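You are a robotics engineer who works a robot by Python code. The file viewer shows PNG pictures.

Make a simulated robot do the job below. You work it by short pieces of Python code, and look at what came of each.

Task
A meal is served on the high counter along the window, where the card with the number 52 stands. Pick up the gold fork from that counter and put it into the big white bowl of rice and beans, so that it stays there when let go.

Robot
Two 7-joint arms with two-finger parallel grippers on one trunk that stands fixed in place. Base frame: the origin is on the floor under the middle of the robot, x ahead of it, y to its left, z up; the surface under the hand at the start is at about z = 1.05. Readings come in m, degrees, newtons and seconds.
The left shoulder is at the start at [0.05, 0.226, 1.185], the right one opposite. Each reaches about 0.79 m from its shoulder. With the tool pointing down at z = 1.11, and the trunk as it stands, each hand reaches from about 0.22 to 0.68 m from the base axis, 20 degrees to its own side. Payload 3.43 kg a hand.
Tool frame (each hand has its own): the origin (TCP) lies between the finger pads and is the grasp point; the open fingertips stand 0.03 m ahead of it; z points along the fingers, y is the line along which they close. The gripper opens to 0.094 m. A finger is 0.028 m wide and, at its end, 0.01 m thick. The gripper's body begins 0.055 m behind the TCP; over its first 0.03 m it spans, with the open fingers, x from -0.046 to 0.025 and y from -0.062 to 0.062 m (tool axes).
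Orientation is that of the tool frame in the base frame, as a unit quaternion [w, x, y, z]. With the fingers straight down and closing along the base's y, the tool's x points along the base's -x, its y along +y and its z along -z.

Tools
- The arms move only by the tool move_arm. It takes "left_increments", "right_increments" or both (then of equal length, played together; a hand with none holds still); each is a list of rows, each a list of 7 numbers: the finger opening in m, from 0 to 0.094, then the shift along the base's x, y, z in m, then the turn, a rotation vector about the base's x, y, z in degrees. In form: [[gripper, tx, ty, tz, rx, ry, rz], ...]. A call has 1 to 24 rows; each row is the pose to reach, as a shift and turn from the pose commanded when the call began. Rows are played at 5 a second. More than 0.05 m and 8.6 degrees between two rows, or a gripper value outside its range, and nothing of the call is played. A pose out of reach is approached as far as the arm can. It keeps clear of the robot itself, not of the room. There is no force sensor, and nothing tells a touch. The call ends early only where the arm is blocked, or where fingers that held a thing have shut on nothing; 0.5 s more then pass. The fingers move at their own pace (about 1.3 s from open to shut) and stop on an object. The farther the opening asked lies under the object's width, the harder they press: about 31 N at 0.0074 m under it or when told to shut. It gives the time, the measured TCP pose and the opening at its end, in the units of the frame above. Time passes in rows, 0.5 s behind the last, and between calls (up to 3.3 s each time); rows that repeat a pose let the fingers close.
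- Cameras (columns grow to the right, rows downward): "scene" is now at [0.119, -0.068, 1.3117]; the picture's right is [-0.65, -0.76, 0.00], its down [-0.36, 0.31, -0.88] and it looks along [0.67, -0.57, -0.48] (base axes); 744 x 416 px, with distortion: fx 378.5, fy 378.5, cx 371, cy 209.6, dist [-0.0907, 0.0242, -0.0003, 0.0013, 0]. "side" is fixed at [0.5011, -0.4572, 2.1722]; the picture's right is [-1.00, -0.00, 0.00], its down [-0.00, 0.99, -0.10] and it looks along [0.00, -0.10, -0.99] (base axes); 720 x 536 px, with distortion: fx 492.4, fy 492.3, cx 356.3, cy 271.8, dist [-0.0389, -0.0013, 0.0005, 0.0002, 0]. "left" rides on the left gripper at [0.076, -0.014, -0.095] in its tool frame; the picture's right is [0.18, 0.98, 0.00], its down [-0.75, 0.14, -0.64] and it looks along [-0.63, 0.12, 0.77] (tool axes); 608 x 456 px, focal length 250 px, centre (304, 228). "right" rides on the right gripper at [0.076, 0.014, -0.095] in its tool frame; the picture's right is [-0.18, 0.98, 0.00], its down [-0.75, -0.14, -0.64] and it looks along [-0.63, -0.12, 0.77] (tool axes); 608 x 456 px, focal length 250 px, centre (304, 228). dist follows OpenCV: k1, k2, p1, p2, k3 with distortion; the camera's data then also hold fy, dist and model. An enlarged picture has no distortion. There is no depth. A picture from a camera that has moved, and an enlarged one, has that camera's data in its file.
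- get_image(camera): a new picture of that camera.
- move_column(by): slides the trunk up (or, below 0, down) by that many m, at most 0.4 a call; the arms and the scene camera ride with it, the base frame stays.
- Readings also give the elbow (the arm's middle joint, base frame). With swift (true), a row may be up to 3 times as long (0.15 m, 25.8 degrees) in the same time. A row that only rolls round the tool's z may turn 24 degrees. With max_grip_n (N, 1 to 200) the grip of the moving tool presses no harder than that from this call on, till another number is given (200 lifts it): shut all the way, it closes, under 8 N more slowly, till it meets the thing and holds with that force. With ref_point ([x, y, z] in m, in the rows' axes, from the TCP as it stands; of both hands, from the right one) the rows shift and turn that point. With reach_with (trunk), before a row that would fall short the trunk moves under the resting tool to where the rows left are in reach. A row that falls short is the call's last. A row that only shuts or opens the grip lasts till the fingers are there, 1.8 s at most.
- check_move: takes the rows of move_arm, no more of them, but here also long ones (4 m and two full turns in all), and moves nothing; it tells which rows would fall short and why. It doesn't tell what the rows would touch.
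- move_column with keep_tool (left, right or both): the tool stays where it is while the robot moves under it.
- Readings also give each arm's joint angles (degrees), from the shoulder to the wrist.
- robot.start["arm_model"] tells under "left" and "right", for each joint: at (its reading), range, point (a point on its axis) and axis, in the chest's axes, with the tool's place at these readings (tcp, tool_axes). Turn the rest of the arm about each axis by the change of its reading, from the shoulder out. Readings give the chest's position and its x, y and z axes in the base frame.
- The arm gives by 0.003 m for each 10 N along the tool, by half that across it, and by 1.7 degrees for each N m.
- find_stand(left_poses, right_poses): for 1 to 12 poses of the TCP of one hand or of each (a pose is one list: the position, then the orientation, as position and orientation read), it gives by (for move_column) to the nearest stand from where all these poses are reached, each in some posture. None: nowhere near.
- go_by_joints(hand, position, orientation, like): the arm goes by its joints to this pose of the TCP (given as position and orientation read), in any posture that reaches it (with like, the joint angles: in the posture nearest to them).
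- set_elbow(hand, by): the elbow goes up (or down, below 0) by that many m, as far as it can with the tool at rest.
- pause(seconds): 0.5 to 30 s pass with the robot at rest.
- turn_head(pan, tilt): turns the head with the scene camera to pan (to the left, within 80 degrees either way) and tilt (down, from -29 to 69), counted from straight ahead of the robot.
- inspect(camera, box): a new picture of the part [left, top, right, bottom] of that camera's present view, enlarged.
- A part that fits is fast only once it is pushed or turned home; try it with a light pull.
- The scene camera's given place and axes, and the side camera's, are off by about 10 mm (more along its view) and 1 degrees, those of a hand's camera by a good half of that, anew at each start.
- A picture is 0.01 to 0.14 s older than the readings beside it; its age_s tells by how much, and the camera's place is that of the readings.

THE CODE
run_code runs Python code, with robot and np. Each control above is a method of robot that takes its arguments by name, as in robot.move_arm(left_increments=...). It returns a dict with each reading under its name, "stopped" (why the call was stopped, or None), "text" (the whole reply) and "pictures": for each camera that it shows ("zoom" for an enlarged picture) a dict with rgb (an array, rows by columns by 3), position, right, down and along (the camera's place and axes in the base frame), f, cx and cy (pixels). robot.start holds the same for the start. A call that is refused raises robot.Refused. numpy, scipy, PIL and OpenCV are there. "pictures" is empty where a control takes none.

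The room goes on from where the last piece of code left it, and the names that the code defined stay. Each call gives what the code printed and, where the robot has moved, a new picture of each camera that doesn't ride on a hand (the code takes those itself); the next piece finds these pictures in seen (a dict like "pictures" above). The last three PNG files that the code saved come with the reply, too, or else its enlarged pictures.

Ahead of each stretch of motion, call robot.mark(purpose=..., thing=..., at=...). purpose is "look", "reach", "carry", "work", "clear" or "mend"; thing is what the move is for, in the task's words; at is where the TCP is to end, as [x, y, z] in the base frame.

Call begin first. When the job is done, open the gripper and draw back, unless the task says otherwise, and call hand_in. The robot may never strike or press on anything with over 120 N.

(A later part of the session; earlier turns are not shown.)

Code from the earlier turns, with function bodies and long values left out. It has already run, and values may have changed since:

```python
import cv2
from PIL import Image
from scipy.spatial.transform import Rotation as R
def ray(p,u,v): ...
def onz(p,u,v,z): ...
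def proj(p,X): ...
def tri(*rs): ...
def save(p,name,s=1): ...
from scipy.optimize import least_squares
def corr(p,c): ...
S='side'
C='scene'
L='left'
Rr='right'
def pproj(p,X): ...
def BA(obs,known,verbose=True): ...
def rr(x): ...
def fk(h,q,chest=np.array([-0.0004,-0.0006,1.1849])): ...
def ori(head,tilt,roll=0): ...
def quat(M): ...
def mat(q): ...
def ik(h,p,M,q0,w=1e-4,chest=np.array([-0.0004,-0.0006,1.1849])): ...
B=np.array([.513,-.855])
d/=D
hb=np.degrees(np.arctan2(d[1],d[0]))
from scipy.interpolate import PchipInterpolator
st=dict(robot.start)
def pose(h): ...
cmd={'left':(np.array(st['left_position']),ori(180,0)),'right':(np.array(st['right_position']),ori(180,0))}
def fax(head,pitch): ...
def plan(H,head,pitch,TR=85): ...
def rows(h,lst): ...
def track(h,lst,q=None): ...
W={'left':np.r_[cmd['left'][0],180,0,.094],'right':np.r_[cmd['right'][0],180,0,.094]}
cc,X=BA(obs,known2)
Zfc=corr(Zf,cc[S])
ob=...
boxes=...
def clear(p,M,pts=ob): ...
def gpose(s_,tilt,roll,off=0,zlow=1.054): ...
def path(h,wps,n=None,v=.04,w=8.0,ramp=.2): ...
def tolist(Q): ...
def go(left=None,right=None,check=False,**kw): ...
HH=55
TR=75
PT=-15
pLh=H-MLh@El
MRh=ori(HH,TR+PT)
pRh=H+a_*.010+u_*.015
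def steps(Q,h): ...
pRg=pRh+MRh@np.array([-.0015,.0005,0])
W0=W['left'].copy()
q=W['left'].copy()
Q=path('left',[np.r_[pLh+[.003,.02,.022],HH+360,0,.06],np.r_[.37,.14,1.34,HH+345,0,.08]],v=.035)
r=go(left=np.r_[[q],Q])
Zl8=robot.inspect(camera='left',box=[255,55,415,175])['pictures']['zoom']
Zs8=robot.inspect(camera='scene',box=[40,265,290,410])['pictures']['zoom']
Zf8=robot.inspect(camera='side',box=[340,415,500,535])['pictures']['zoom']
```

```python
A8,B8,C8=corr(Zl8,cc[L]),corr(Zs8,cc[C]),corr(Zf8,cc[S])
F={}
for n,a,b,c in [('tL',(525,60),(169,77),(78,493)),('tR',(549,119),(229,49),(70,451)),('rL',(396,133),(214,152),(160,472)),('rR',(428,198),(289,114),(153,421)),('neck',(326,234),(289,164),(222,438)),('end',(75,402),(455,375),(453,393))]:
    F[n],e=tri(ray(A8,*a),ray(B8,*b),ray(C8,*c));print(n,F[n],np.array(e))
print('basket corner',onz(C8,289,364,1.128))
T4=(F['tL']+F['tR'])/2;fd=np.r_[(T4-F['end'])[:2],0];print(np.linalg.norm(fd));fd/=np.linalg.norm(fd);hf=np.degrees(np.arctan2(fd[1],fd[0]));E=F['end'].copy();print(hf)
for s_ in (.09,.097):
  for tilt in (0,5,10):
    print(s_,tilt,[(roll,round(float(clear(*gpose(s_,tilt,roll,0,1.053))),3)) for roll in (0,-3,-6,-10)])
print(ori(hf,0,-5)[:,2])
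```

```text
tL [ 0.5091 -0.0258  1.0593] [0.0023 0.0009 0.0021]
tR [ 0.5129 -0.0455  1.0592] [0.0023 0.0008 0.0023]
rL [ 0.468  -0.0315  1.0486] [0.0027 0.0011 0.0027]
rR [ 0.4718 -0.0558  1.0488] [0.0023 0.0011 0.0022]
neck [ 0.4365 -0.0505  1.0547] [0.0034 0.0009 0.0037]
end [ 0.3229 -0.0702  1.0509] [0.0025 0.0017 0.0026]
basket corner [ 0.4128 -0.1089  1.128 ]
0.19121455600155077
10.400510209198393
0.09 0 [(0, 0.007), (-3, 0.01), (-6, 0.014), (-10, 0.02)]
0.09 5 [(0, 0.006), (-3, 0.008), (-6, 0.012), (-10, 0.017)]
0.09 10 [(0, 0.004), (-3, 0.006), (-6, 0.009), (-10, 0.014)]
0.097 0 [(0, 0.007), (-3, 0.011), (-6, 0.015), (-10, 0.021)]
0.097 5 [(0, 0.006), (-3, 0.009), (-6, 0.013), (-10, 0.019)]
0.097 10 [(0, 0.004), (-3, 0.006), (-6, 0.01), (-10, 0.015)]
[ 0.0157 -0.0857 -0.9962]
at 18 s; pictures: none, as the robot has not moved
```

```python
def oq(q): return ori(q[3],q[4],q[6])@R.from_rotvec([0,0,np.radians(q[7])]).as_matrix()
def full(a): return np.r_[np.array(a,float),0,0][:8]
def tolist(Q): return [(min(.094,max(0,q[5])),q[:3],oq(q)) for q in map(full,Q)]
def sync(h,g):
    p,M=pose(h);w=full(W[h])
    def f(x): return R.from_matrix(oq([0,0,0,x[0],x[1],0,x[2],w[7]])@M.T).as_rotvec()
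    x=least_squares(f,w[[3,4,6]]).x;W[h]=np.r_[p,x[0],x[1],g,x[2],w[7]];cmd[h]=(p,M)
sync('left',.05);sync('right',0);print(W)
def path(h,wps,n=None,v=.04,w=8.0,ramp=.2):
    P=np.array([W[h]]+[full(a) for a in wps]);A=[3,4,6,7]
    seg=[max(np.hypot(np.linalg.norm(b[:3]-a[:3])/v,np.linalg.norm(b[A]-a[A])/w),1e-3) for a,b in zip(P[:-1],P[1:])]
    u=np.r_[0,np.cumsum(seg)];f=PchipInterpolator(u,P)
    uu=np.linspace(0,u[-1],400);Q=f(uu);dq=np.diff(Q,axis=0)
    c=np.r_[0,np.cumsum(((np.linalg.norm(dq[:,:3],axis=1)/v)**4+(np.linalg.norm(dq[:,A],axis=1)/w)**4)**.25+1e-9)]
    if n is None: n=max(2,int(np.ceil(c[-1]/(1-ramp))))
    t=np.linspace(0,1,1001);vel=np.minimum(1,np.minimum(t,1-t)/ramp);s=np.cumsum(vel);s/=s[-1]
    return f(np.interp(np.interp(np.arange(1,n+1)/n,t,s)*c[-1],c,uu))
def go(left=None,right=None,check=False,**kw):
    a={}
    for h,Q in (('left',left),('right',right)):
        cmd[h]=(W[h][:3].copy(),oq(W[h]))
        p,M=pose(h);assert np.linalg.norm(p-cmd[h][0])<.005 and R.from_matrix(M@cmd[h][1].T).magnitude()<.03,h
        if Q is not None: a[h+'_increments']=rows(h,tolist(Q))
    c=robot.check_move(**a)['text']
    if check or 'every row is in reach' not in c:
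        print('CHECK',[len(v) for v in a.values()],c);return None
    r=robot.move_arm(**a,**kw);print(r['text']);st.update(r)
    for h,Q in (('left',left),('right',right)):
        if Q is not None: W[h]=full(Q[-1])
    return r
def steps(Q,h):
    Q=np.r_[[W[h]],Q];Ms=[oq(q) for q in Q]
    return np.linalg.norm(np.diff(Q[:,:3],axis=0),axis=1).max(),max(np.degrees(R.from_matrix(b@a.T).magnitude()) for a,b in zip(Ms[:-1],Ms[1:]))
TL=5;RL=-5
pL,ML=gpose(.092,TL,RL,.001,1.0525);print(pL,clear(pL,ML))
HH=50;PT=-27;H=np.array([.35,-.09,1.32])
Rf=ori(HH,PT)@ori(hf,0).T        # the fork's turn from the counter to the handover
MLh=Rf@ML;pLh=H+Rf@(pL-E)
xl=least_squares(lambda x:R.from_matrix(ori(*x)@MLh.T).as_rotvec(),[HH,TL+PT,RL]).x
qLh=full(np.r_[pLh,xl[0]+360,xl[1],0,xl[2]]);print(qLh)
TRt=90+PT+7;MRh=oq([0,0,0,HH,TRt,0,0,-90]);pRh=H-.002*MRh[:,2];pre=pRh-.075*MRh[:,2];print(pre)
qpre=np.r_[pre,HH,TRt,.03,0,-90];qpick=full(np.r_[pL,hf+360,TL,.025,RL])
Lr=[np.r_[.42,-.03,1.28,hf+390,0,.04,0],qpick,qLh,qLh,np.r_[pLh+[.01,.035,.025],qLh[3:]],np.r_[.37,.15,1.33,HH+345,-5,.08]]
Rw=[np.r_[(pre+W['right'][:3])/2,52,65,.02,0,-30],qpre,qpre]+[np.r_[pRh,HH,TRt,0,0,-90]]*3
Rw+=[[.36,-.13,1.49,42,82,0,0,-90],[.38,-.33,1.54,0,86,0,0,-90],[.38,-.6,1.45,-40,84,0,0,-90],np.r_[B-.16*d,1.22,hb,82,0,0,-90],np.r_[B-.13*d,1.133,hb,82,0,0,-90]]
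Lr+=[Lr[-1]]*5
go(left=Lr,right=Rw,check=True)
track('right',tolist(Rw));track('left',tolist(Lr[:6]))
```

```text
{'left': array([  0.4007,  -0.016 ,   1.3038, 415.2824,   0.1547,   0.05  ,   0.0483,   0.    ]), 'right': array([ 0.3573, -0.0791,  1.3005, 54.8267, 59.985 ,  0.    , -0.0328,  0.    ])}
[ 0.4102 -0.0505  1.0834] 0.010902810148831387
[  0.4079  -0.0154   1.3084 412.2745 -22.0885   0.      -4.4539   0.    ]
[ 0.3035 -0.1454  1.3463]
CHECK [11, 11] right hand would fall short: row 11 (row 11: joint 5 at its end (1 is at the shoulder); short by 0.046 m and 1.0 degrees; another posture of the arm reaches the last pose; with reach_with the robot looks for a place from which the rows are in reach)
[ 15. 130.  26. 132. -21.  26. -44.] 0.0 el [ 0.0129 -0.4523  1.3855] wr [ 0.2244 -0.248   1.4038]
[ 22. 114.  30. 134. -42.  37. -83.] 0.0 el [ 0.0175 -0.5007  1.3126] wr [ 0.1887 -0.2822  1.4113]
[ 22. 114.  30. 134. -42.  37. -83.] 0.0 el [ 0.0175 -0.5007  1.3126] wr [ 0.1887 -0.2822  1.4113]
[  6. 129.  34. 134. -43.  17. -82.] 0.0 el [ 0.0453 -0.4545  1.3863] wr [ 0.234  -0.2282  1.3857]
[  6. 129.  34. 134. -43.  17. -82.] 0.0 el [ 0.0453 -0.4545  1.3863] wr [ 0.234  -0.2282  1.3857]
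[  6. 129.  34. 134. -43.  17. -82.] 0.0 el [ 0.0453 -0.4545  1.3863] wr [ 0.234  -0.2282  1.3857]
[ 10. 132.  42. 110. -37.  29. -81.] 0.0 el [ 0.0285 -0.4445  1.3961] wr [ 0.2202 -0.2559  1.5165]
[ 30. 145.  11. 102. -58.  34. -61.] 0.0 el [-0.0591 -0.3975  1.4119] wr [ 0.1905 -0.33    1.5533]
[  29.  139.  -16.   98. -107.   38.  -30.] 0.0 el [-0.0444 -0.429   1.3916] wr [ 0.2353 -0.4786  1.47  ]
[  29.  110.  -36.   94. -158.   46.    1.] 0.0 el [ 0.0189 -0.5164  1.2718] wr [ 0.3067 -0.5746  1.2466]
[  26.  100.  -37.   85. -162.   42.    1.] 0.135 el [ 0.0462 -0.5276  1.2278] wr [ 0.3273 -0.6022  1.1803]
[ 145.   -3. -121.   62.  -28.   95.   92.] 0.0 el [0.2324 0.1929 1.4263] wr [ 0.4201 -0.03    1.47  ]
[ 133.    1. -123.   93.  -48.   59.   81.] 0.0 el [0.2792 0.211  1.3844] wr [ 0.391  -0.0374  1.272 ]
[ 141.   10. -114.   66.  -19.   91.  103.] 0.0 el [0.2468 0.26   1.4143] wr [0.4409 0.0495 1.4839]
[ 141.   10. -114.   66.  -19.   91.  103.] 0.0 el [0.2468 0.2599 1.4143] wr [0.4409 0.0495 1.4839]
[ 141.   12. -115.   61.  -20.   98.  101.] 0.0 el [0.2438 0.2717 1.4148] wr [0.4509 0.0845 1.5089]
[ 151.   29. -115.   82.  -35.  107.   85.] 0.0 el [0.1886 0.3574 1.4213] wr [0.3837 0.1595 1.5193]
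at 18 s; pictures: scene, side
```

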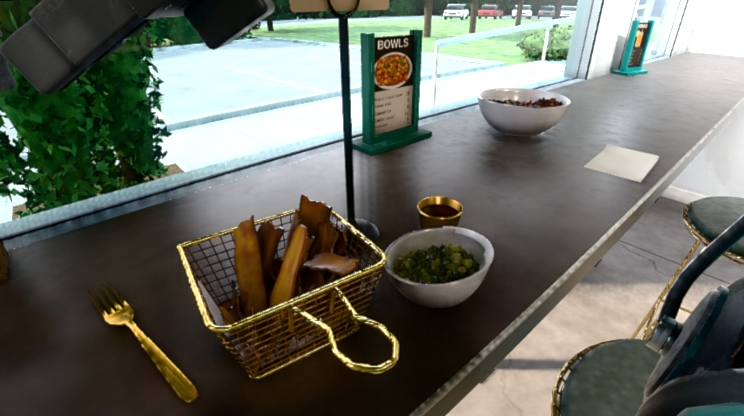

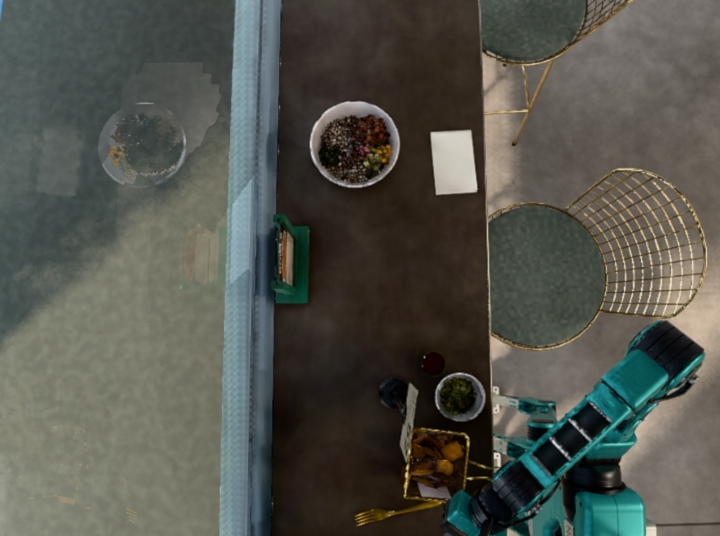

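```python
def route(spin,hb_,tl,mid):
    d_=np.array([np.cos(np.radians(hb_)),np.sin(np.radians(hb_))])
    qp=np.r_[pre,HH,TRt,.03,0,spin]
    Lr=[np.r_[.42,-.03,1.28,hf+390,0,.04,0],qpick,qLh,qLh,np.r_[pLh+[.01,.035,.025],qLh[3:]],np.r_[.37,.15,1.33,HH+345,-5,.08]]
    Rw=[np.r_[(pre+W['right'][:3])/2,52,65,.02,0,spin/3],qp,qp]+[np.r_[pRh,HH,TRt,0,0,spin]]*3
    Rw+=[list(m)+[0,0,spin] for m in mid]+[np.r_[B-.15*d_,1.22,hb_,tl-3,0,0,spin],np.r_[B-.13*d_,1.133,hb_,tl,0,0,spin],np.r_[B-.2*d_,1.14,hb_,tl,0,0,spin]]
    Lr+=[Lr[-1]]*(len(Rw)-len(Lr));return Lr,Rw
m1=[[.36,-.13,1.49,42,82],[.38,-.33,1.54,0,86],[.38,-.6,1.45,-45,84]]
m2=[[.36,-.12,1.42,48,100],[.37,-.2,1.53,25,112],[.38,-.4,1.54,-15,110],[.38,-.62,1.42,-45,98]]
for spin in (-90,90):
  for nm,m in (('m1',m1),('m2',m2)):
    for hb_,tl in ((-54,88),(-70,88),(-80,88)):
        Lr,Rw=route(spin,hb_,tl,m);print(spin,nm,hb_,end=' ');go(left=Lr,right=Rw,check=True)
```

```text
-90 m1 -54 CHECK [12, 12] right hand would fall short: row 11, 12 (row 11: joint 5 at its end (1 is at the shoulder); short by 0.08 m and 4.0 degrees; another posture of the arm reaches the last pose; with reach_with the robot looks for a place from which the rows are in reach)
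-90 m1 -70 CHECK [12, 12] every row is in reach
-90 m1 -80 CHECK [12, 12] every row is in reach
-90 m2 -54 CHECK [13, 13] every row is in reach
-90 m2 -70 CHECK [13, 13] every row is in reach
-90 m2 -80 CHECK [13, 13] every row is in reach
90 m1 -54 CHECK [12, 12] right hand would fall short: row 11, 12 (row 11: joint 5, 7 at its end (1 is at the shoulder); short by 0.081 m and 4.0 degrees; another posture of the arm reaches the last pose; with reach_with the robot looks for a place from which the rows are in reach)
90 m1 -70 CHECK [12, 12] right hand would fall short: row 10, 11, 12 (row 10: joint 5, 7 at its end (1 is at the shoulder); short by 0.022 m and 2.0 degrees; another posture of the arm reaches the last pose; with reach_with the robot looks for a place from which the rows are in reach)
90 m1 -80 CHECK [12, 12] right hand would fall short: row 10, 11, 12 (row 10: joint 5, 7 at its end (1 is at the shoulder); short by 0.036 m and 5.0 degrees; another posture of the arm reaches the last pose; with reach_with the robot looks for a place from which the rows are in reach)
90 m2 -54 CHECK [13, 13] every row is in reach
90 m2 -70 CHECK [13, 13] every row is in reach
90 m2 -80 CHECK [13, 13] every row is in reach
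at 18 s; pictures: scene, side
```

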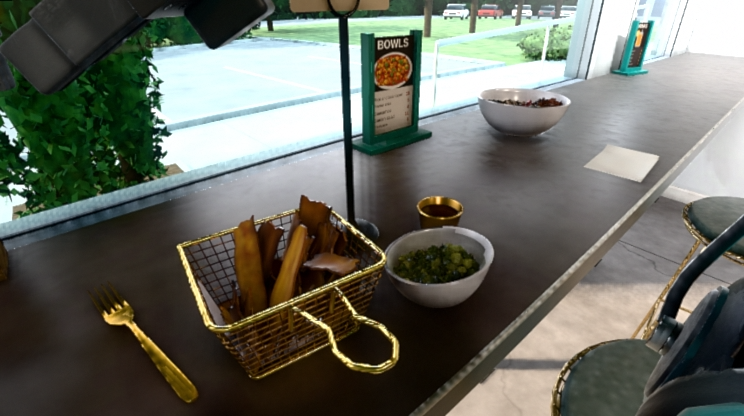

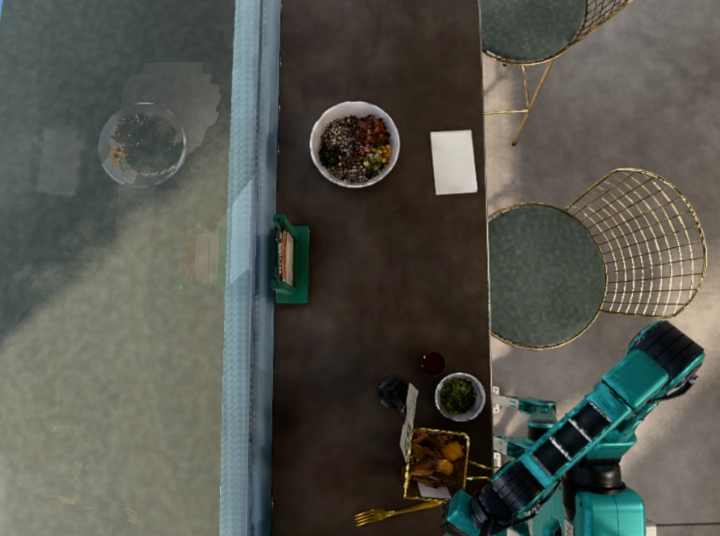

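```python
QR=path('right',[np.r_[pre+[.008,.01,-.008],51,68,.022,0,-25],qpre],n=15,v=.02,ramp=.15)
QL=path('left',[np.r_[.415,-.02,1.25,hf+385,2,.04,-2],np.r_[pL-.03*ML[:,2],hf+360,TL,.03,RL]],n=15,ramp=.4)
print(steps(QL,'left'),steps(QR,'right'))
def cloud(q):
    pts=np.concatenate([np.array(np.meshgrid(*[np.linspace(a[i],b[i],5) for i in range(3)])).reshape(3,-1).T for a,b in boxes]);return q[:3]+pts@oq(q).T
cl=[round(float(clear(a[:3],oq(a),cloud(b))),3) for a,b in zip(QL,QR)];print(cl)
c2=[round(float(clear(a[:3],oq(a))),3) for a in QL];print(c2)
assert min(cl)>.012 and min(c2)>.012
robot.mark(purpose='mend',thing='gold fork',at=[float(a) for a in pL])
r=go(left=QL,right=QR)
if r:
    L9=robot.get_image(camera='left')['pictures']['left']
    im=cv2.resize(np.asarray(L9['rgb']).astype(np.uint8),None,fx=2,fy=2,interpolation=cv2.INTER_CUBIC);L9c=corr(L9,cc[L])
    for P in F.values():
        u=pproj(L9c,P)*2;cv2.circle(im,(int(u[0]),int(u[1])),3,(255,0,0),-1)
    for a in (-.012,.012):
        for b in (-.015,.015):
            u=pproj(L9c,pL+ML@np.array([a,b,.03]))*2;cv2.circle(im,(int(u[0]),int(u[1])),3,(0,255,0),-1)
    Image.fromarray(im).save('l.png')
```

```text
(np.float64(0.02472932718783661), np.float64(5.515870918167914)) (np.float64(0.01944107358767177), np.float64(8.07430347092398))
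[0.028, 0.04, 0.05, 0.047, 0.055, 0.058, 0.055, 0.052, 0.047, 0.042, 0.038, 0.035, 0.035, 0.036, 0.036]
[0.154, 0.151, 0.146, 0.138, 0.127, 0.112, 0.093, 0.072, 0.05, 0.032, 0.025, 0.022, 0.02, 0.019, 0.018]
time: 21.0
left_position: [0.4075, -0.0475, 1.1132]
left_orientation: [0.039, 0.994, 0.095, 0.045]
left_width: 0.0314
left_joint angles: [135.9, 1.6, -121.0, 92.1, -44.8, 62.7, 79.8]
left_elbow: [0.2685, 0.218, 1.3965]
right_position: [0.3054, -0.1453, 1.3464]
right_orientation: [0.196, 0.281, 0.769, 0.54]
right_width: 0.0286
right_joint angles: [21.4, 113.8, 30.3, 133.5, -41.8, 36.6, -83.1]
right_elbow: [0.0158, -0.5006, 1.3134]
left joints allow a turn about the tool's z of: [260.0, -120.0]
right joints allow a turn about the tool's z of: [320.0, -100.0]
trunk travel left (down, up): [-0.212, 0.055]
chest position: [-0.0004, 0.0001, 1.1832]
chest axes: [[1.0, 0.0, 0.0001], [0.0, 1.0, -0.0001], [-0.0001, 0.0001, 1.0]]
head pan, tilt: [-40.7, 28.5]
at 21 s; pictures: scene, side, l.png
```

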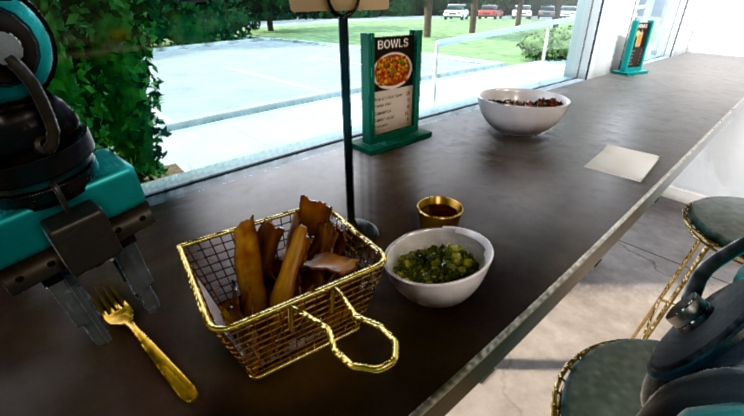

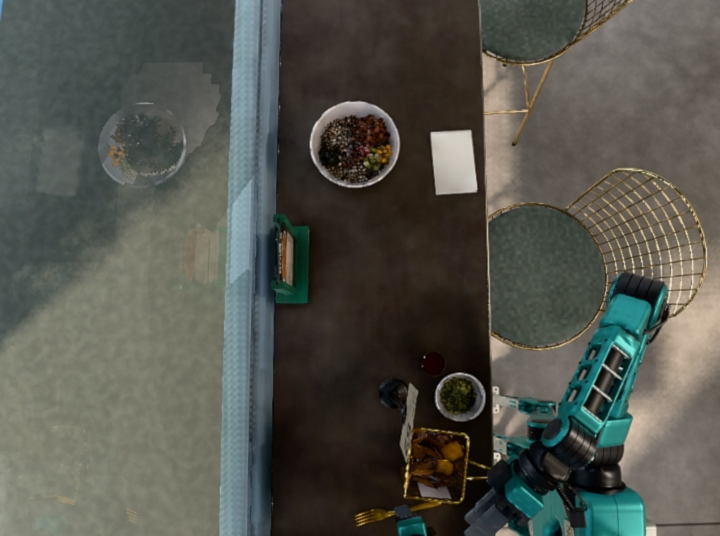

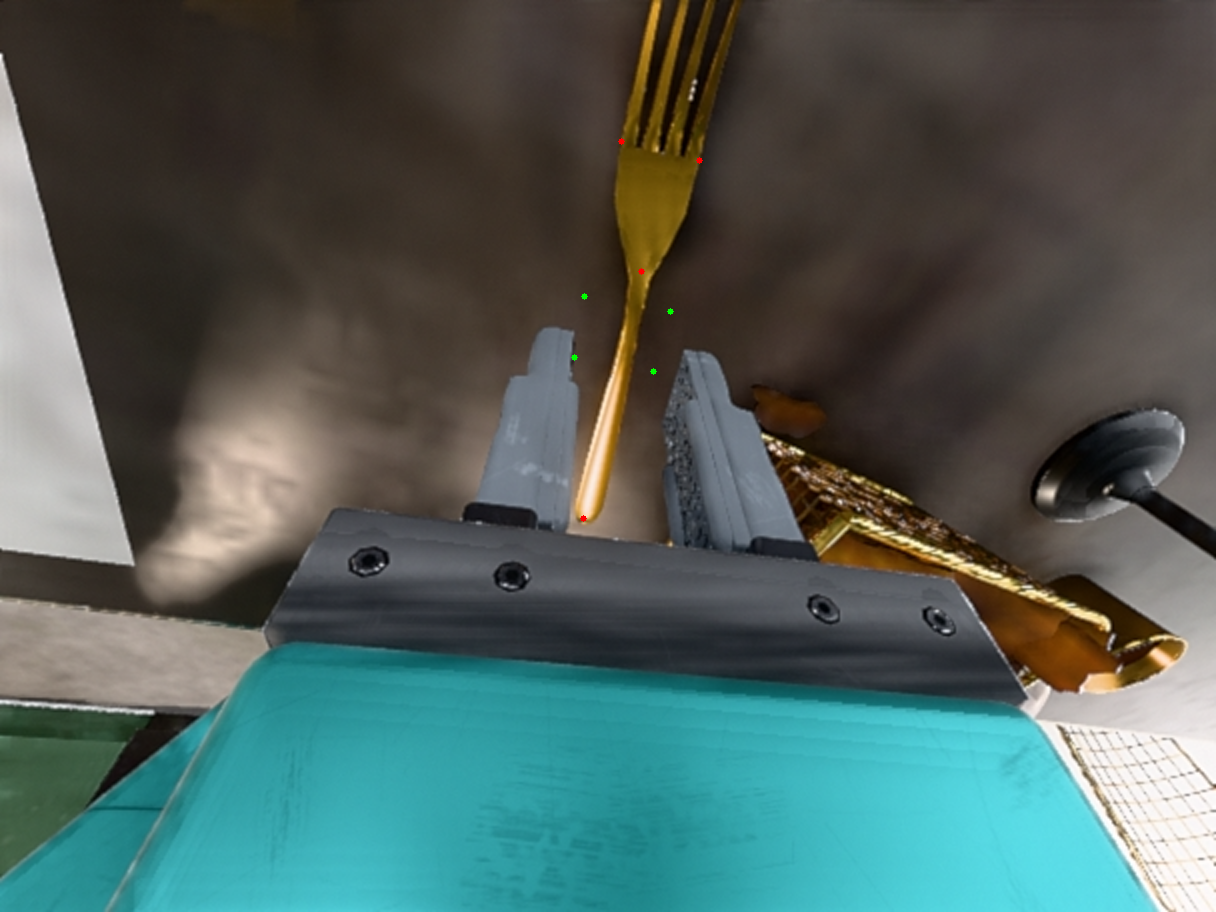

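```python
pL,ML=gpose(.092,TL,RL,0,1.0508)
Q=path('left',[np.r_[pL,hf+360,TL,.025,RL]],v=.01,w=5)
robot.mark(purpose='mend',thing='gold fork',at=[float(a) for a in pL])
q=Q[-1].copy();q[5]=0
r=go(left=np.r_[Q,[q]],max_grip_n=25)
if r:
    L10=robot.get_image(camera='left')['pictures']['left'];save(L10,'l.png',1)
    Z=robot.inspect(camera='scene',box=[20,230,320,410])['pictures']['zoom'];save(Z,'z.png')
```

```text
time: 23.2
left_position: [0.4114, -0.0512, 1.0821]
left_orientation: [0.038, 0.994, 0.093, 0.045]
left_width: 0.0067
left_joint angles: [133.0, -0.1, -122.9, 92.6, -47.0, 59.0, 80.8]
left_elbow: [0.2772, 0.2069, 1.3847]
right_position: [0.3053, -0.1455, 1.3463]
right_orientation: [0.196, 0.281, 0.769, 0.54]
right_width: 0.0286
right_joint angles: [21.5, 113.8, 30.2, 133.5, -41.8, 36.6, -83.0]
right_elbow: [0.0158, -0.5006, 1.3134]
left joints allow a turn about the tool's z of: [260.0, -120.0]
trunk travel left (down, up): [-0.212, 0.055]
chest position: [-0.0003, -0.0, 1.1832]
chest axes: [[1.0, 0.0, 0.0], [0.0, 1.0, 0.0], [0.0, 0.0, 1.0]]
head pan, tilt: [-40.7, 28.5]
at 23 s; pictures: scene, side, l.png, z.png
```

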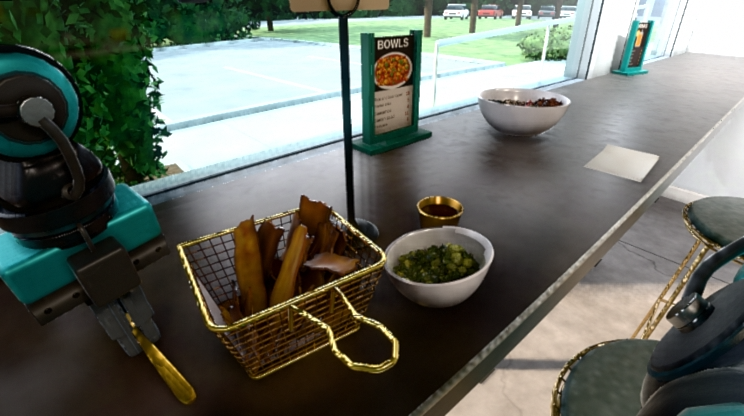

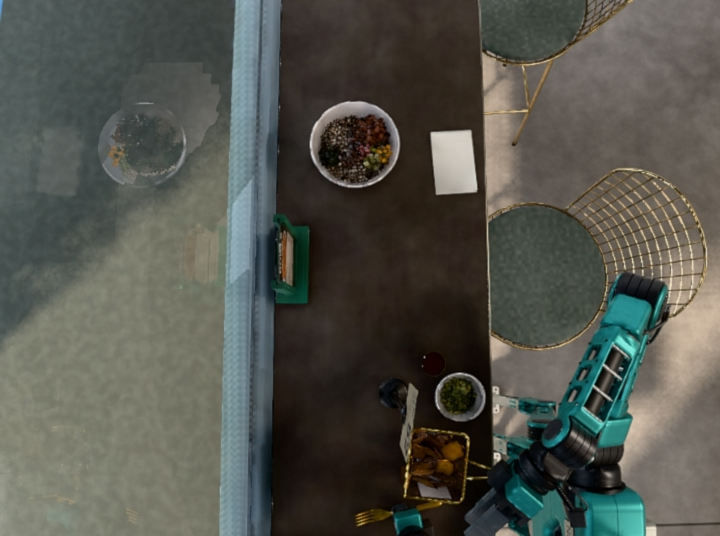

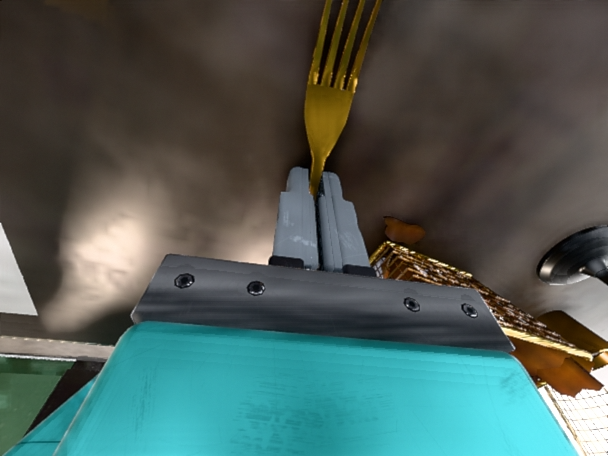

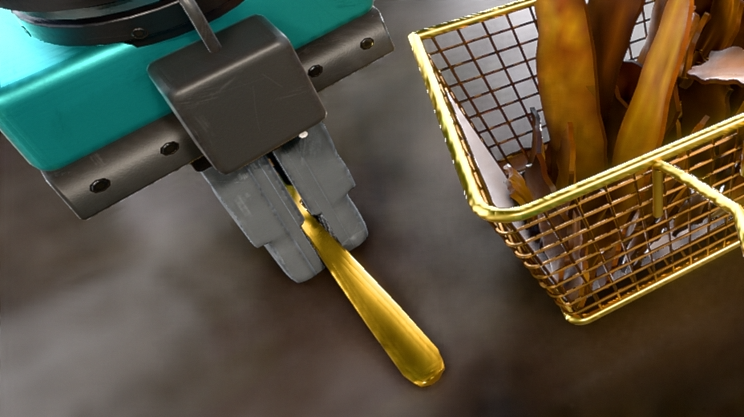

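```python
pl,Ml=pose('left');El=Ml.T@(E-pl);El[1]=0
pLh=H-MLh@El;qLh[:3]=pLh;print(El,pLh)
QL=path('left',[np.r_[.411,-.03,1.16,hf+365,1,0,RL],qLh],v=.032)
cl=[];c2=[];c3=[]
for a in QL:
    M=oq(a);hp=a[:3]+np.linspace(El,[0,0,.025],10)@M.T
    cl.append(round(float(np.linalg.norm(hp[:,None]-ob[None],axis=2).min()),3));c2.append(round(float(clear(a[:3],M,np.r_[ob,cloud(W['right'])])),3));c3.append(round(float(clear(W['right'][:3],oq(W['right']),hp)),3))
print(cl,c2,c3,steps(QL,'left'))
assert min(cl)>.025 and min(c2)>.009 and min(c3)>.02
robot.mark(purpose='carry',thing='gold fork',at=[float(a) for a in pLh])
r=go(left=QL)
if r:
    R11=robot.get_image(camera='right')['pictures']['right'];save(R11,'r.png',2)
    L11=robot.get_image(camera='left')['pictures']['left'];save(L11,'l.png',1)
    Z11=robot.inspect(camera='scene',box=[0,0,220,124])['pictures']['zoom'];save(Z11,'z.png')
    print(pproj(corr(R11,cc[Rr]),H)*2,pproj(corr(Z11,cc[C]),H))
```

```text
[-0.0928  0.      0.0237] [ 0.4088 -0.0156  1.3071]
[0.079, 0.065, 0.048, 0.044, 0.058, 0.081, 0.107, 0.132, 0.151, 0.166, 0.174, 0.176] [0.015, 0.023, 0.029, 0.034, 0.051, 0.074, 0.081, 0.087, 0.095, 0.104, 0.109, 0.11] [0.25, 0.233, 0.206, 0.177, 0.147, 0.118, 0.092, 0.071, 0.057, 0.05, 0.046, 0.045] (np.float64(0.02943350810910128), np.float64(6.876210331339561))
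time: 26.1
left_position: [0.4086, -0.0166, 1.3063]
left_orientation: [0.117, 0.883, 0.427, -0.157]
left_width: 0.0066
left_joint angles: [142.0, 9.1, -116.9, 65.9, -16.9, 90.9, 102.0]
left_elbow: [0.2451, 0.2578, 1.4179]
right_position: [0.3055, -0.1456, 1.3462]
right_orientation: [0.196, 0.281, 0.769, 0.54]
right_width: 0.0286
right_joint angles: [21.6, 113.7, 30.1, 133.6, -41.9, 36.6, -82.9]
right_elbow: [0.0192, -0.5031, 1.3163]
left joints allow a turn about the tool's z of: [300.0, -90.0]
trunk travel left (down, up): [-0.212, 0.055]
chest position: [-0.0002, -0.0001, 1.1837]
chest axes: [[1.0, 0.0, -0.0001], [0.0, 1.0, 0.0001], [0.0001, -0.0001, 1.0]]
head pan, tilt: [-40.7, 28.5]
[586.9151 314.7169] [280.3831 -11.6645]
at 26 s; pictures: scene, side, r.png, l.png, z.png
```

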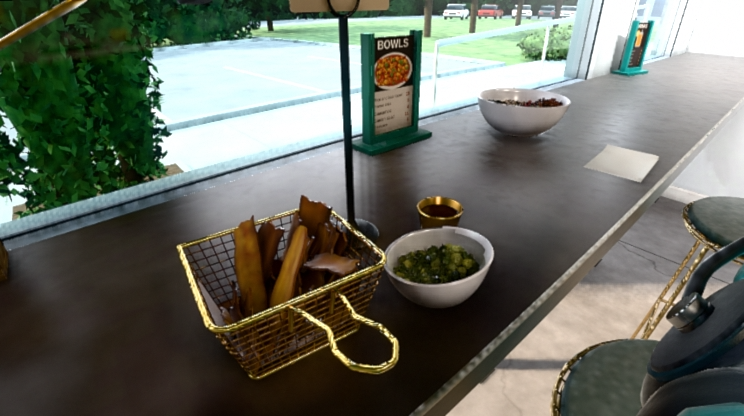

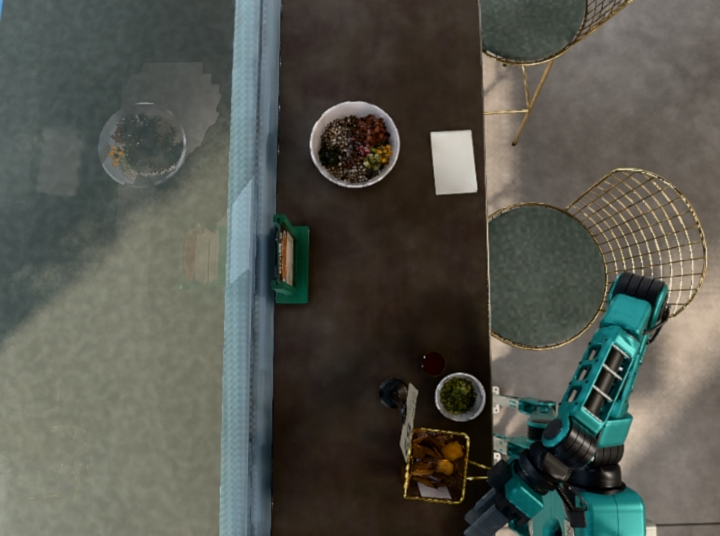

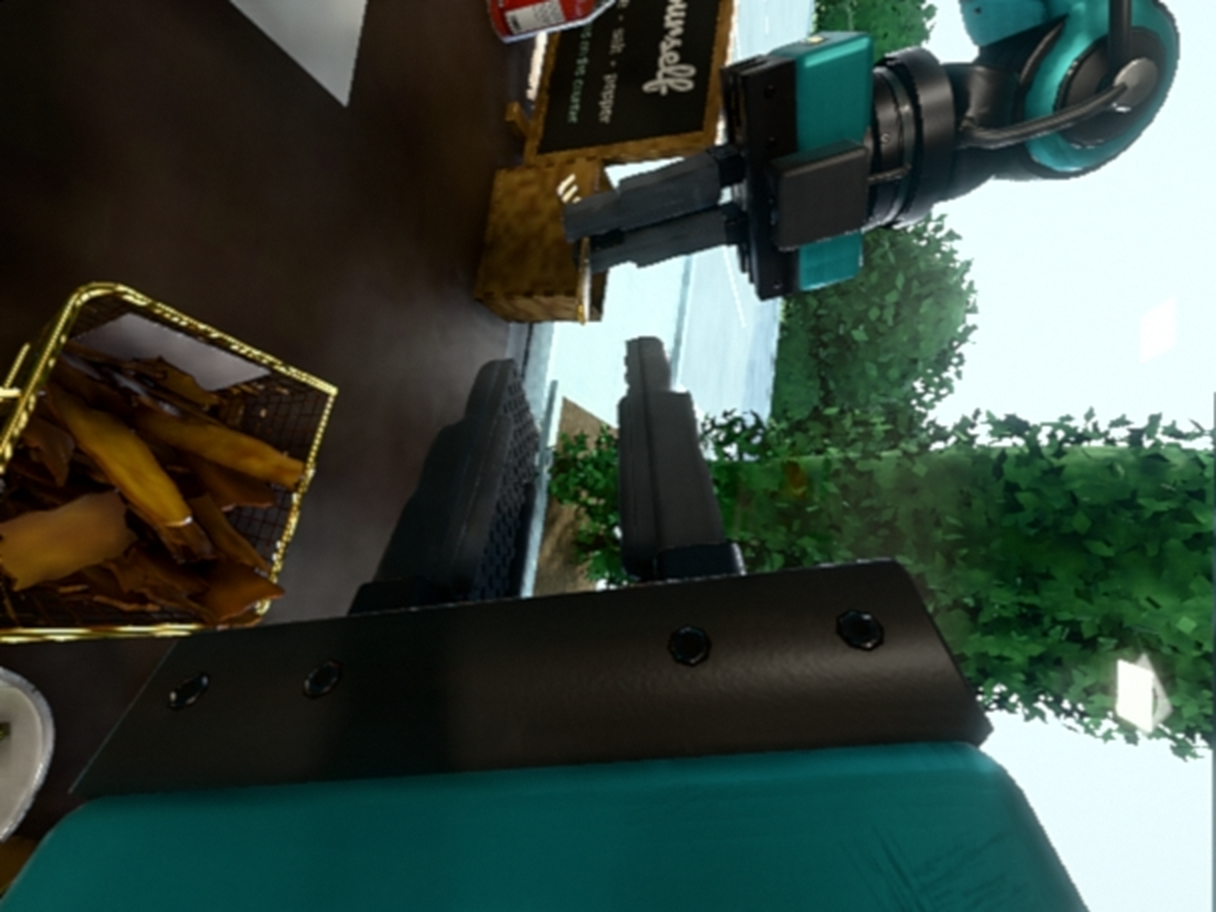

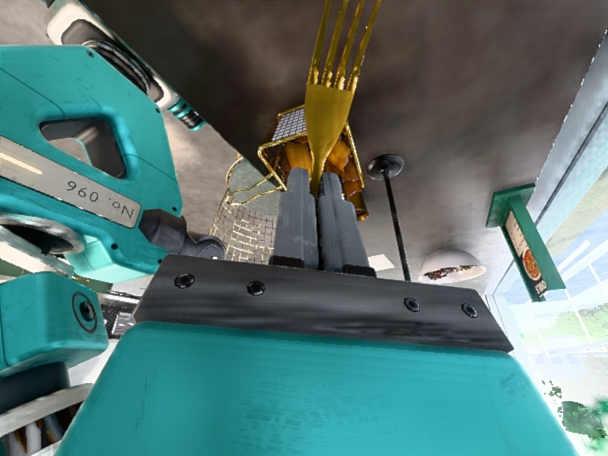

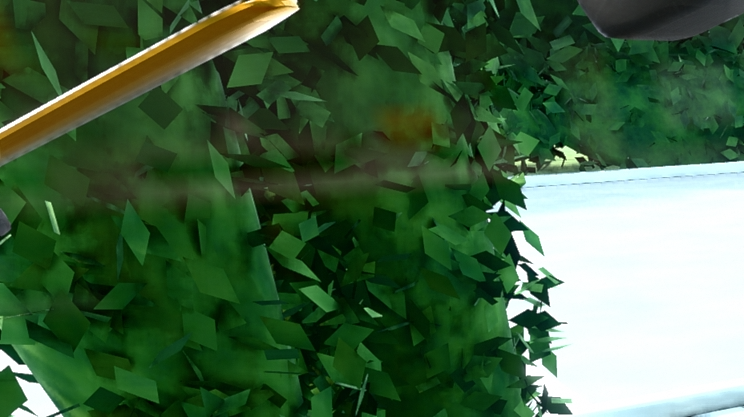

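```python
R11c=corr(R11,cc[Rr]);Z11c=corr(Z11,cc[C]);pr,Mr=pose('right');pl,Ml=pose('left')
Hm=tri(ray(R11c,583/2,322/2),ray(Z11c,292,2));print(Hm,Mr.T@(Hm[0]-pr))
n_=ori(HH,PT)[:,1];p0=pl+Ml@np.array([0,0,.025])
PP=[]
for uv in [(292,2),(240,21),(170,57),(90,98),(0,146)]:
    o,dd=ray(Z11c,*uv);P=o+dd*((p0-o)@n_)/(dd@n_);PP.append(P);print(P,Mr.T@(P-pr))
for uv in [(583,322),(585,290),(585,260),(584,240)]:
    o,dd=ray(R11c,(uv[0]+7)/2,uv[1]/2);P=o+dd*((p0-o)@n_)/(dd@n_);print(P,Mr.T@(P-pr))
print(Mr.T@(pRh-W['right'][:3]),pr-W['right'][:3])
Z=robot.inspect(camera='right',box=[235,80,355,200])['pictures']['zoom']
```

```text
(array([ 0.3525, -0.0914,  1.318 ]), [0.00039345907502279665, 0.00039345907502277746]) [-0.0011 -0.0022  0.077 ]
[ 0.3491 -0.0908  1.3182] [ 0.0019 -0.0026  0.0753]
[ 0.3549 -0.0839  1.3157] [ 0.0019 -0.0018  0.0847]
[ 0.3632 -0.0739  1.3109] [ 0.0019 -0.0019  0.0986]
[ 0.3731 -0.0622  1.3053] [ 0.0019 -0.002   0.1149]
[ 0.3846 -0.0484  1.2985] [ 0.0019 -0.0023  0.134 ]
[ 0.346  -0.0945  1.3236] [0.0019 0.0009 0.069 ]
[ 0.3631 -0.0741  1.3141] [0.0019 0.0011 0.0972]
[ 0.3835 -0.0497  1.3019] [0.0019 0.0004 0.1313]
[ 0.4005 -0.0294  1.2913] [ 0.0019 -0.0006  0.1598]
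[ 0.     -0.0001  0.075 ] [ 0.002  -0.0002 -0.0001]
at 26 s; pictures: 180_zoom.png
```

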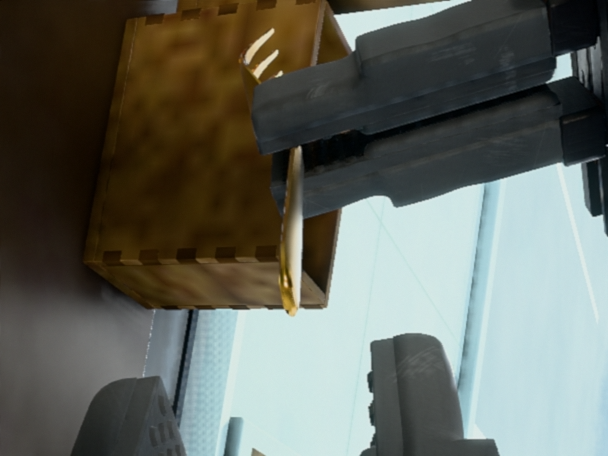

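```python
pRg=W['right'][:3]+Mr@np.array([.0005,-.0012,.075])
Q=path('right',[np.r_[pRg,HH,TRt,.02,0,-90]],v=.02)
q=Q[-1].copy();q[5]=0
robot.mark(purpose='reach',thing='gold fork',at=[float(a) for a in pRg])
r=go(right=np.r_[Q,[q,q]],max_grip_n=25)
if r:
    R12=robot.inspect(camera='right',box=[170,90,410,310])['pictures']['zoom'];save(R12,'r.png',2)
    L12=robot.get_image(camera='left')['pictures']['left'];save(L12,'l.png',1)
    Z12=robot.inspect(camera='scene',box=[0,0,220,124])['pictures']['zoom'];save(Z12,'z.png')
```

```text
time: 28.8
left_position: [0.4084, -0.0163, 1.3064]
left_orientation: [0.118, 0.883, 0.426, -0.156]
left_width: 0.0066
left_joint angles: [142.1, 9.1, -116.9, 65.9, -17.0, 91.0, 102.0]
left_elbow: [0.2451, 0.2578, 1.4179]
right_position: [0.3469, -0.0916, 1.3202]
right_orientation: [0.194, 0.28, 0.772, 0.536]
right_width: 0.0014
right_joint angles: [6.2, 129.1, 34.3, 133.7, -43.0, 17.3, -81.7]
right_elbow: [0.0475, -0.4566, 1.3844]
right joints allow a turn about the tool's z of: [330.0, -110.0]
trunk travel left (down, up): [-0.212, 0.055]
chest position: [-0.0003, -0.0, 1.1837]
chest axes: [[1.0, 0.0, 0.0], [0.0, 1.0, 0.0], [0.0, 0.0, 1.0]]
head pan, tilt: [-40.7, 28.5]
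at 29 s; pictures: scene, side, r.png, l.png, z.png
```

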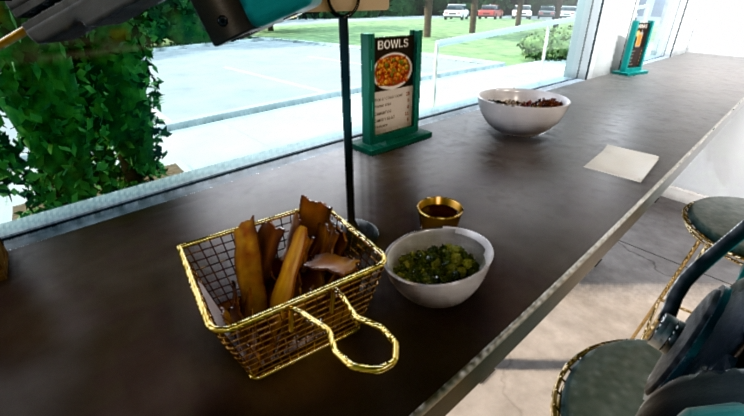

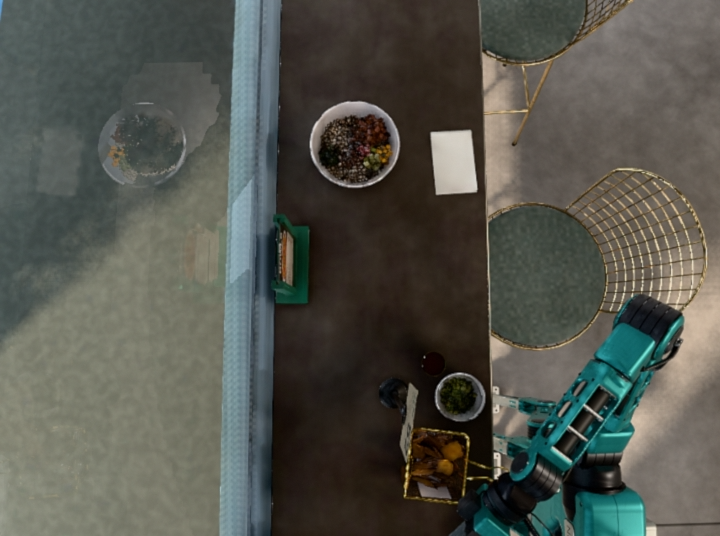

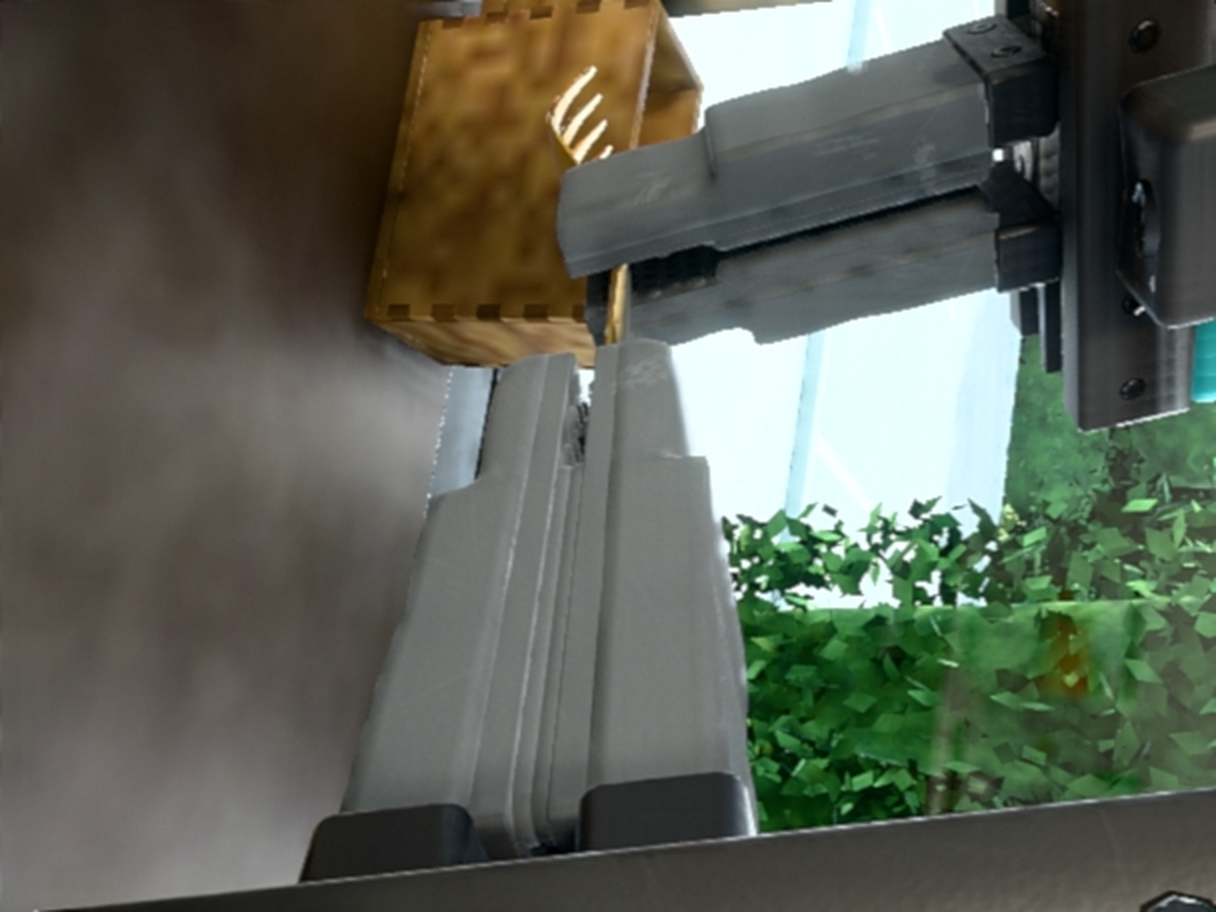

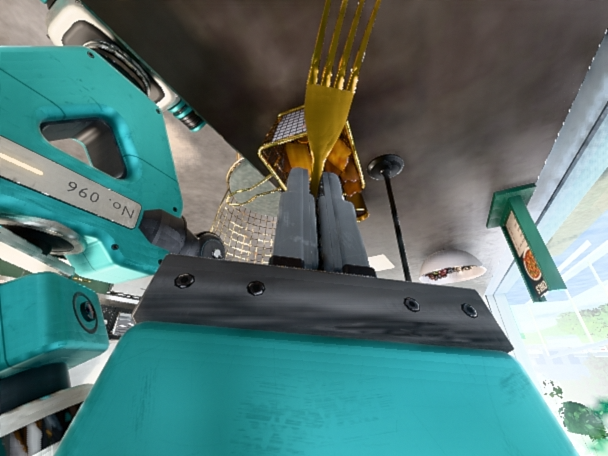

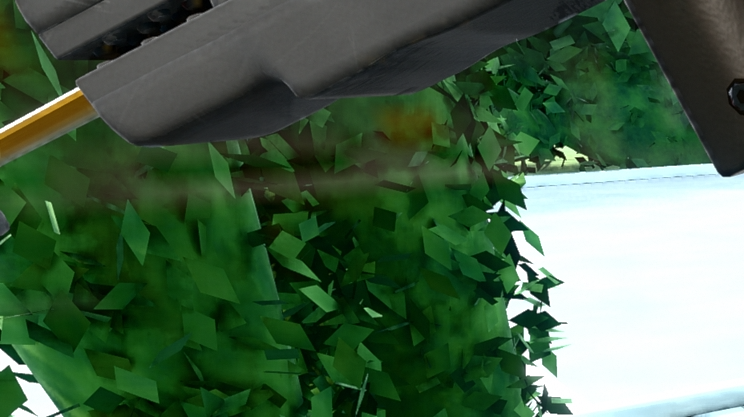

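```python
W0=W['left'].copy();W['left'][5]=.04;q=W['left'].copy()
Q=path('left',[np.r_[pLh-.03*MLh[:,2],W0[3],W0[4],.055,W0[6]],np.r_[.385,.13,1.345,HH+348,-10,.08]],v=.035)
W['left']=W0
robot.mark(purpose='clear',thing='gold fork',at=[.385,.13,1.345])
r=go(left=np.r_[[q],Q])
if r:
    R13=robot.inspect(camera='right',box=[210,80,370,200])['pictures']['zoom'];save(R13,'r.png',1)
    L13=robot.get_image(camera='left')['pictures']['left'];save(L13,'l.png',2)
    Z13=robot.inspect(camera='scene',box=[0,0,220,124])['pictures']['zoom'];save(Z13,'z.png')
```

```text
time: 31.5
left_position: [0.3857, 0.1308, 1.3433]
left_orientation: [0.027, 0.943, 0.322, -0.084]
left_width: 0.0791
left_joint angles: [150.0, 23.1, -118.6, 72.1, -28.6, 109.0, 83.9]
left_elbow: [0.2049, 0.3278, 1.4269]
right_position: [0.3469, -0.0915, 1.32]
right_orientation: [0.194, 0.28, 0.772, 0.536]
right_width: 0.0014
right_joint angles: [6.2, 129.2, 34.3, 133.8, -43.0, 17.2, -81.7]
right_elbow: [0.0475, -0.4566, 1.3844]
left joints allow a turn about the tool's z of: [260.0, -100.0]
trunk travel left (down, up): [-0.212, 0.055]
chest position: [-0.0003, -0.0, 1.1838]
chest axes: [[1.0, 0.0, 0.0], [0.0, 1.0, 0.0], [0.0, 0.0, 1.0]]
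head pan, tilt: [-40.7, 28.5]
at 32 s; pictures: scene, side, r.png, l.png, z.png
```

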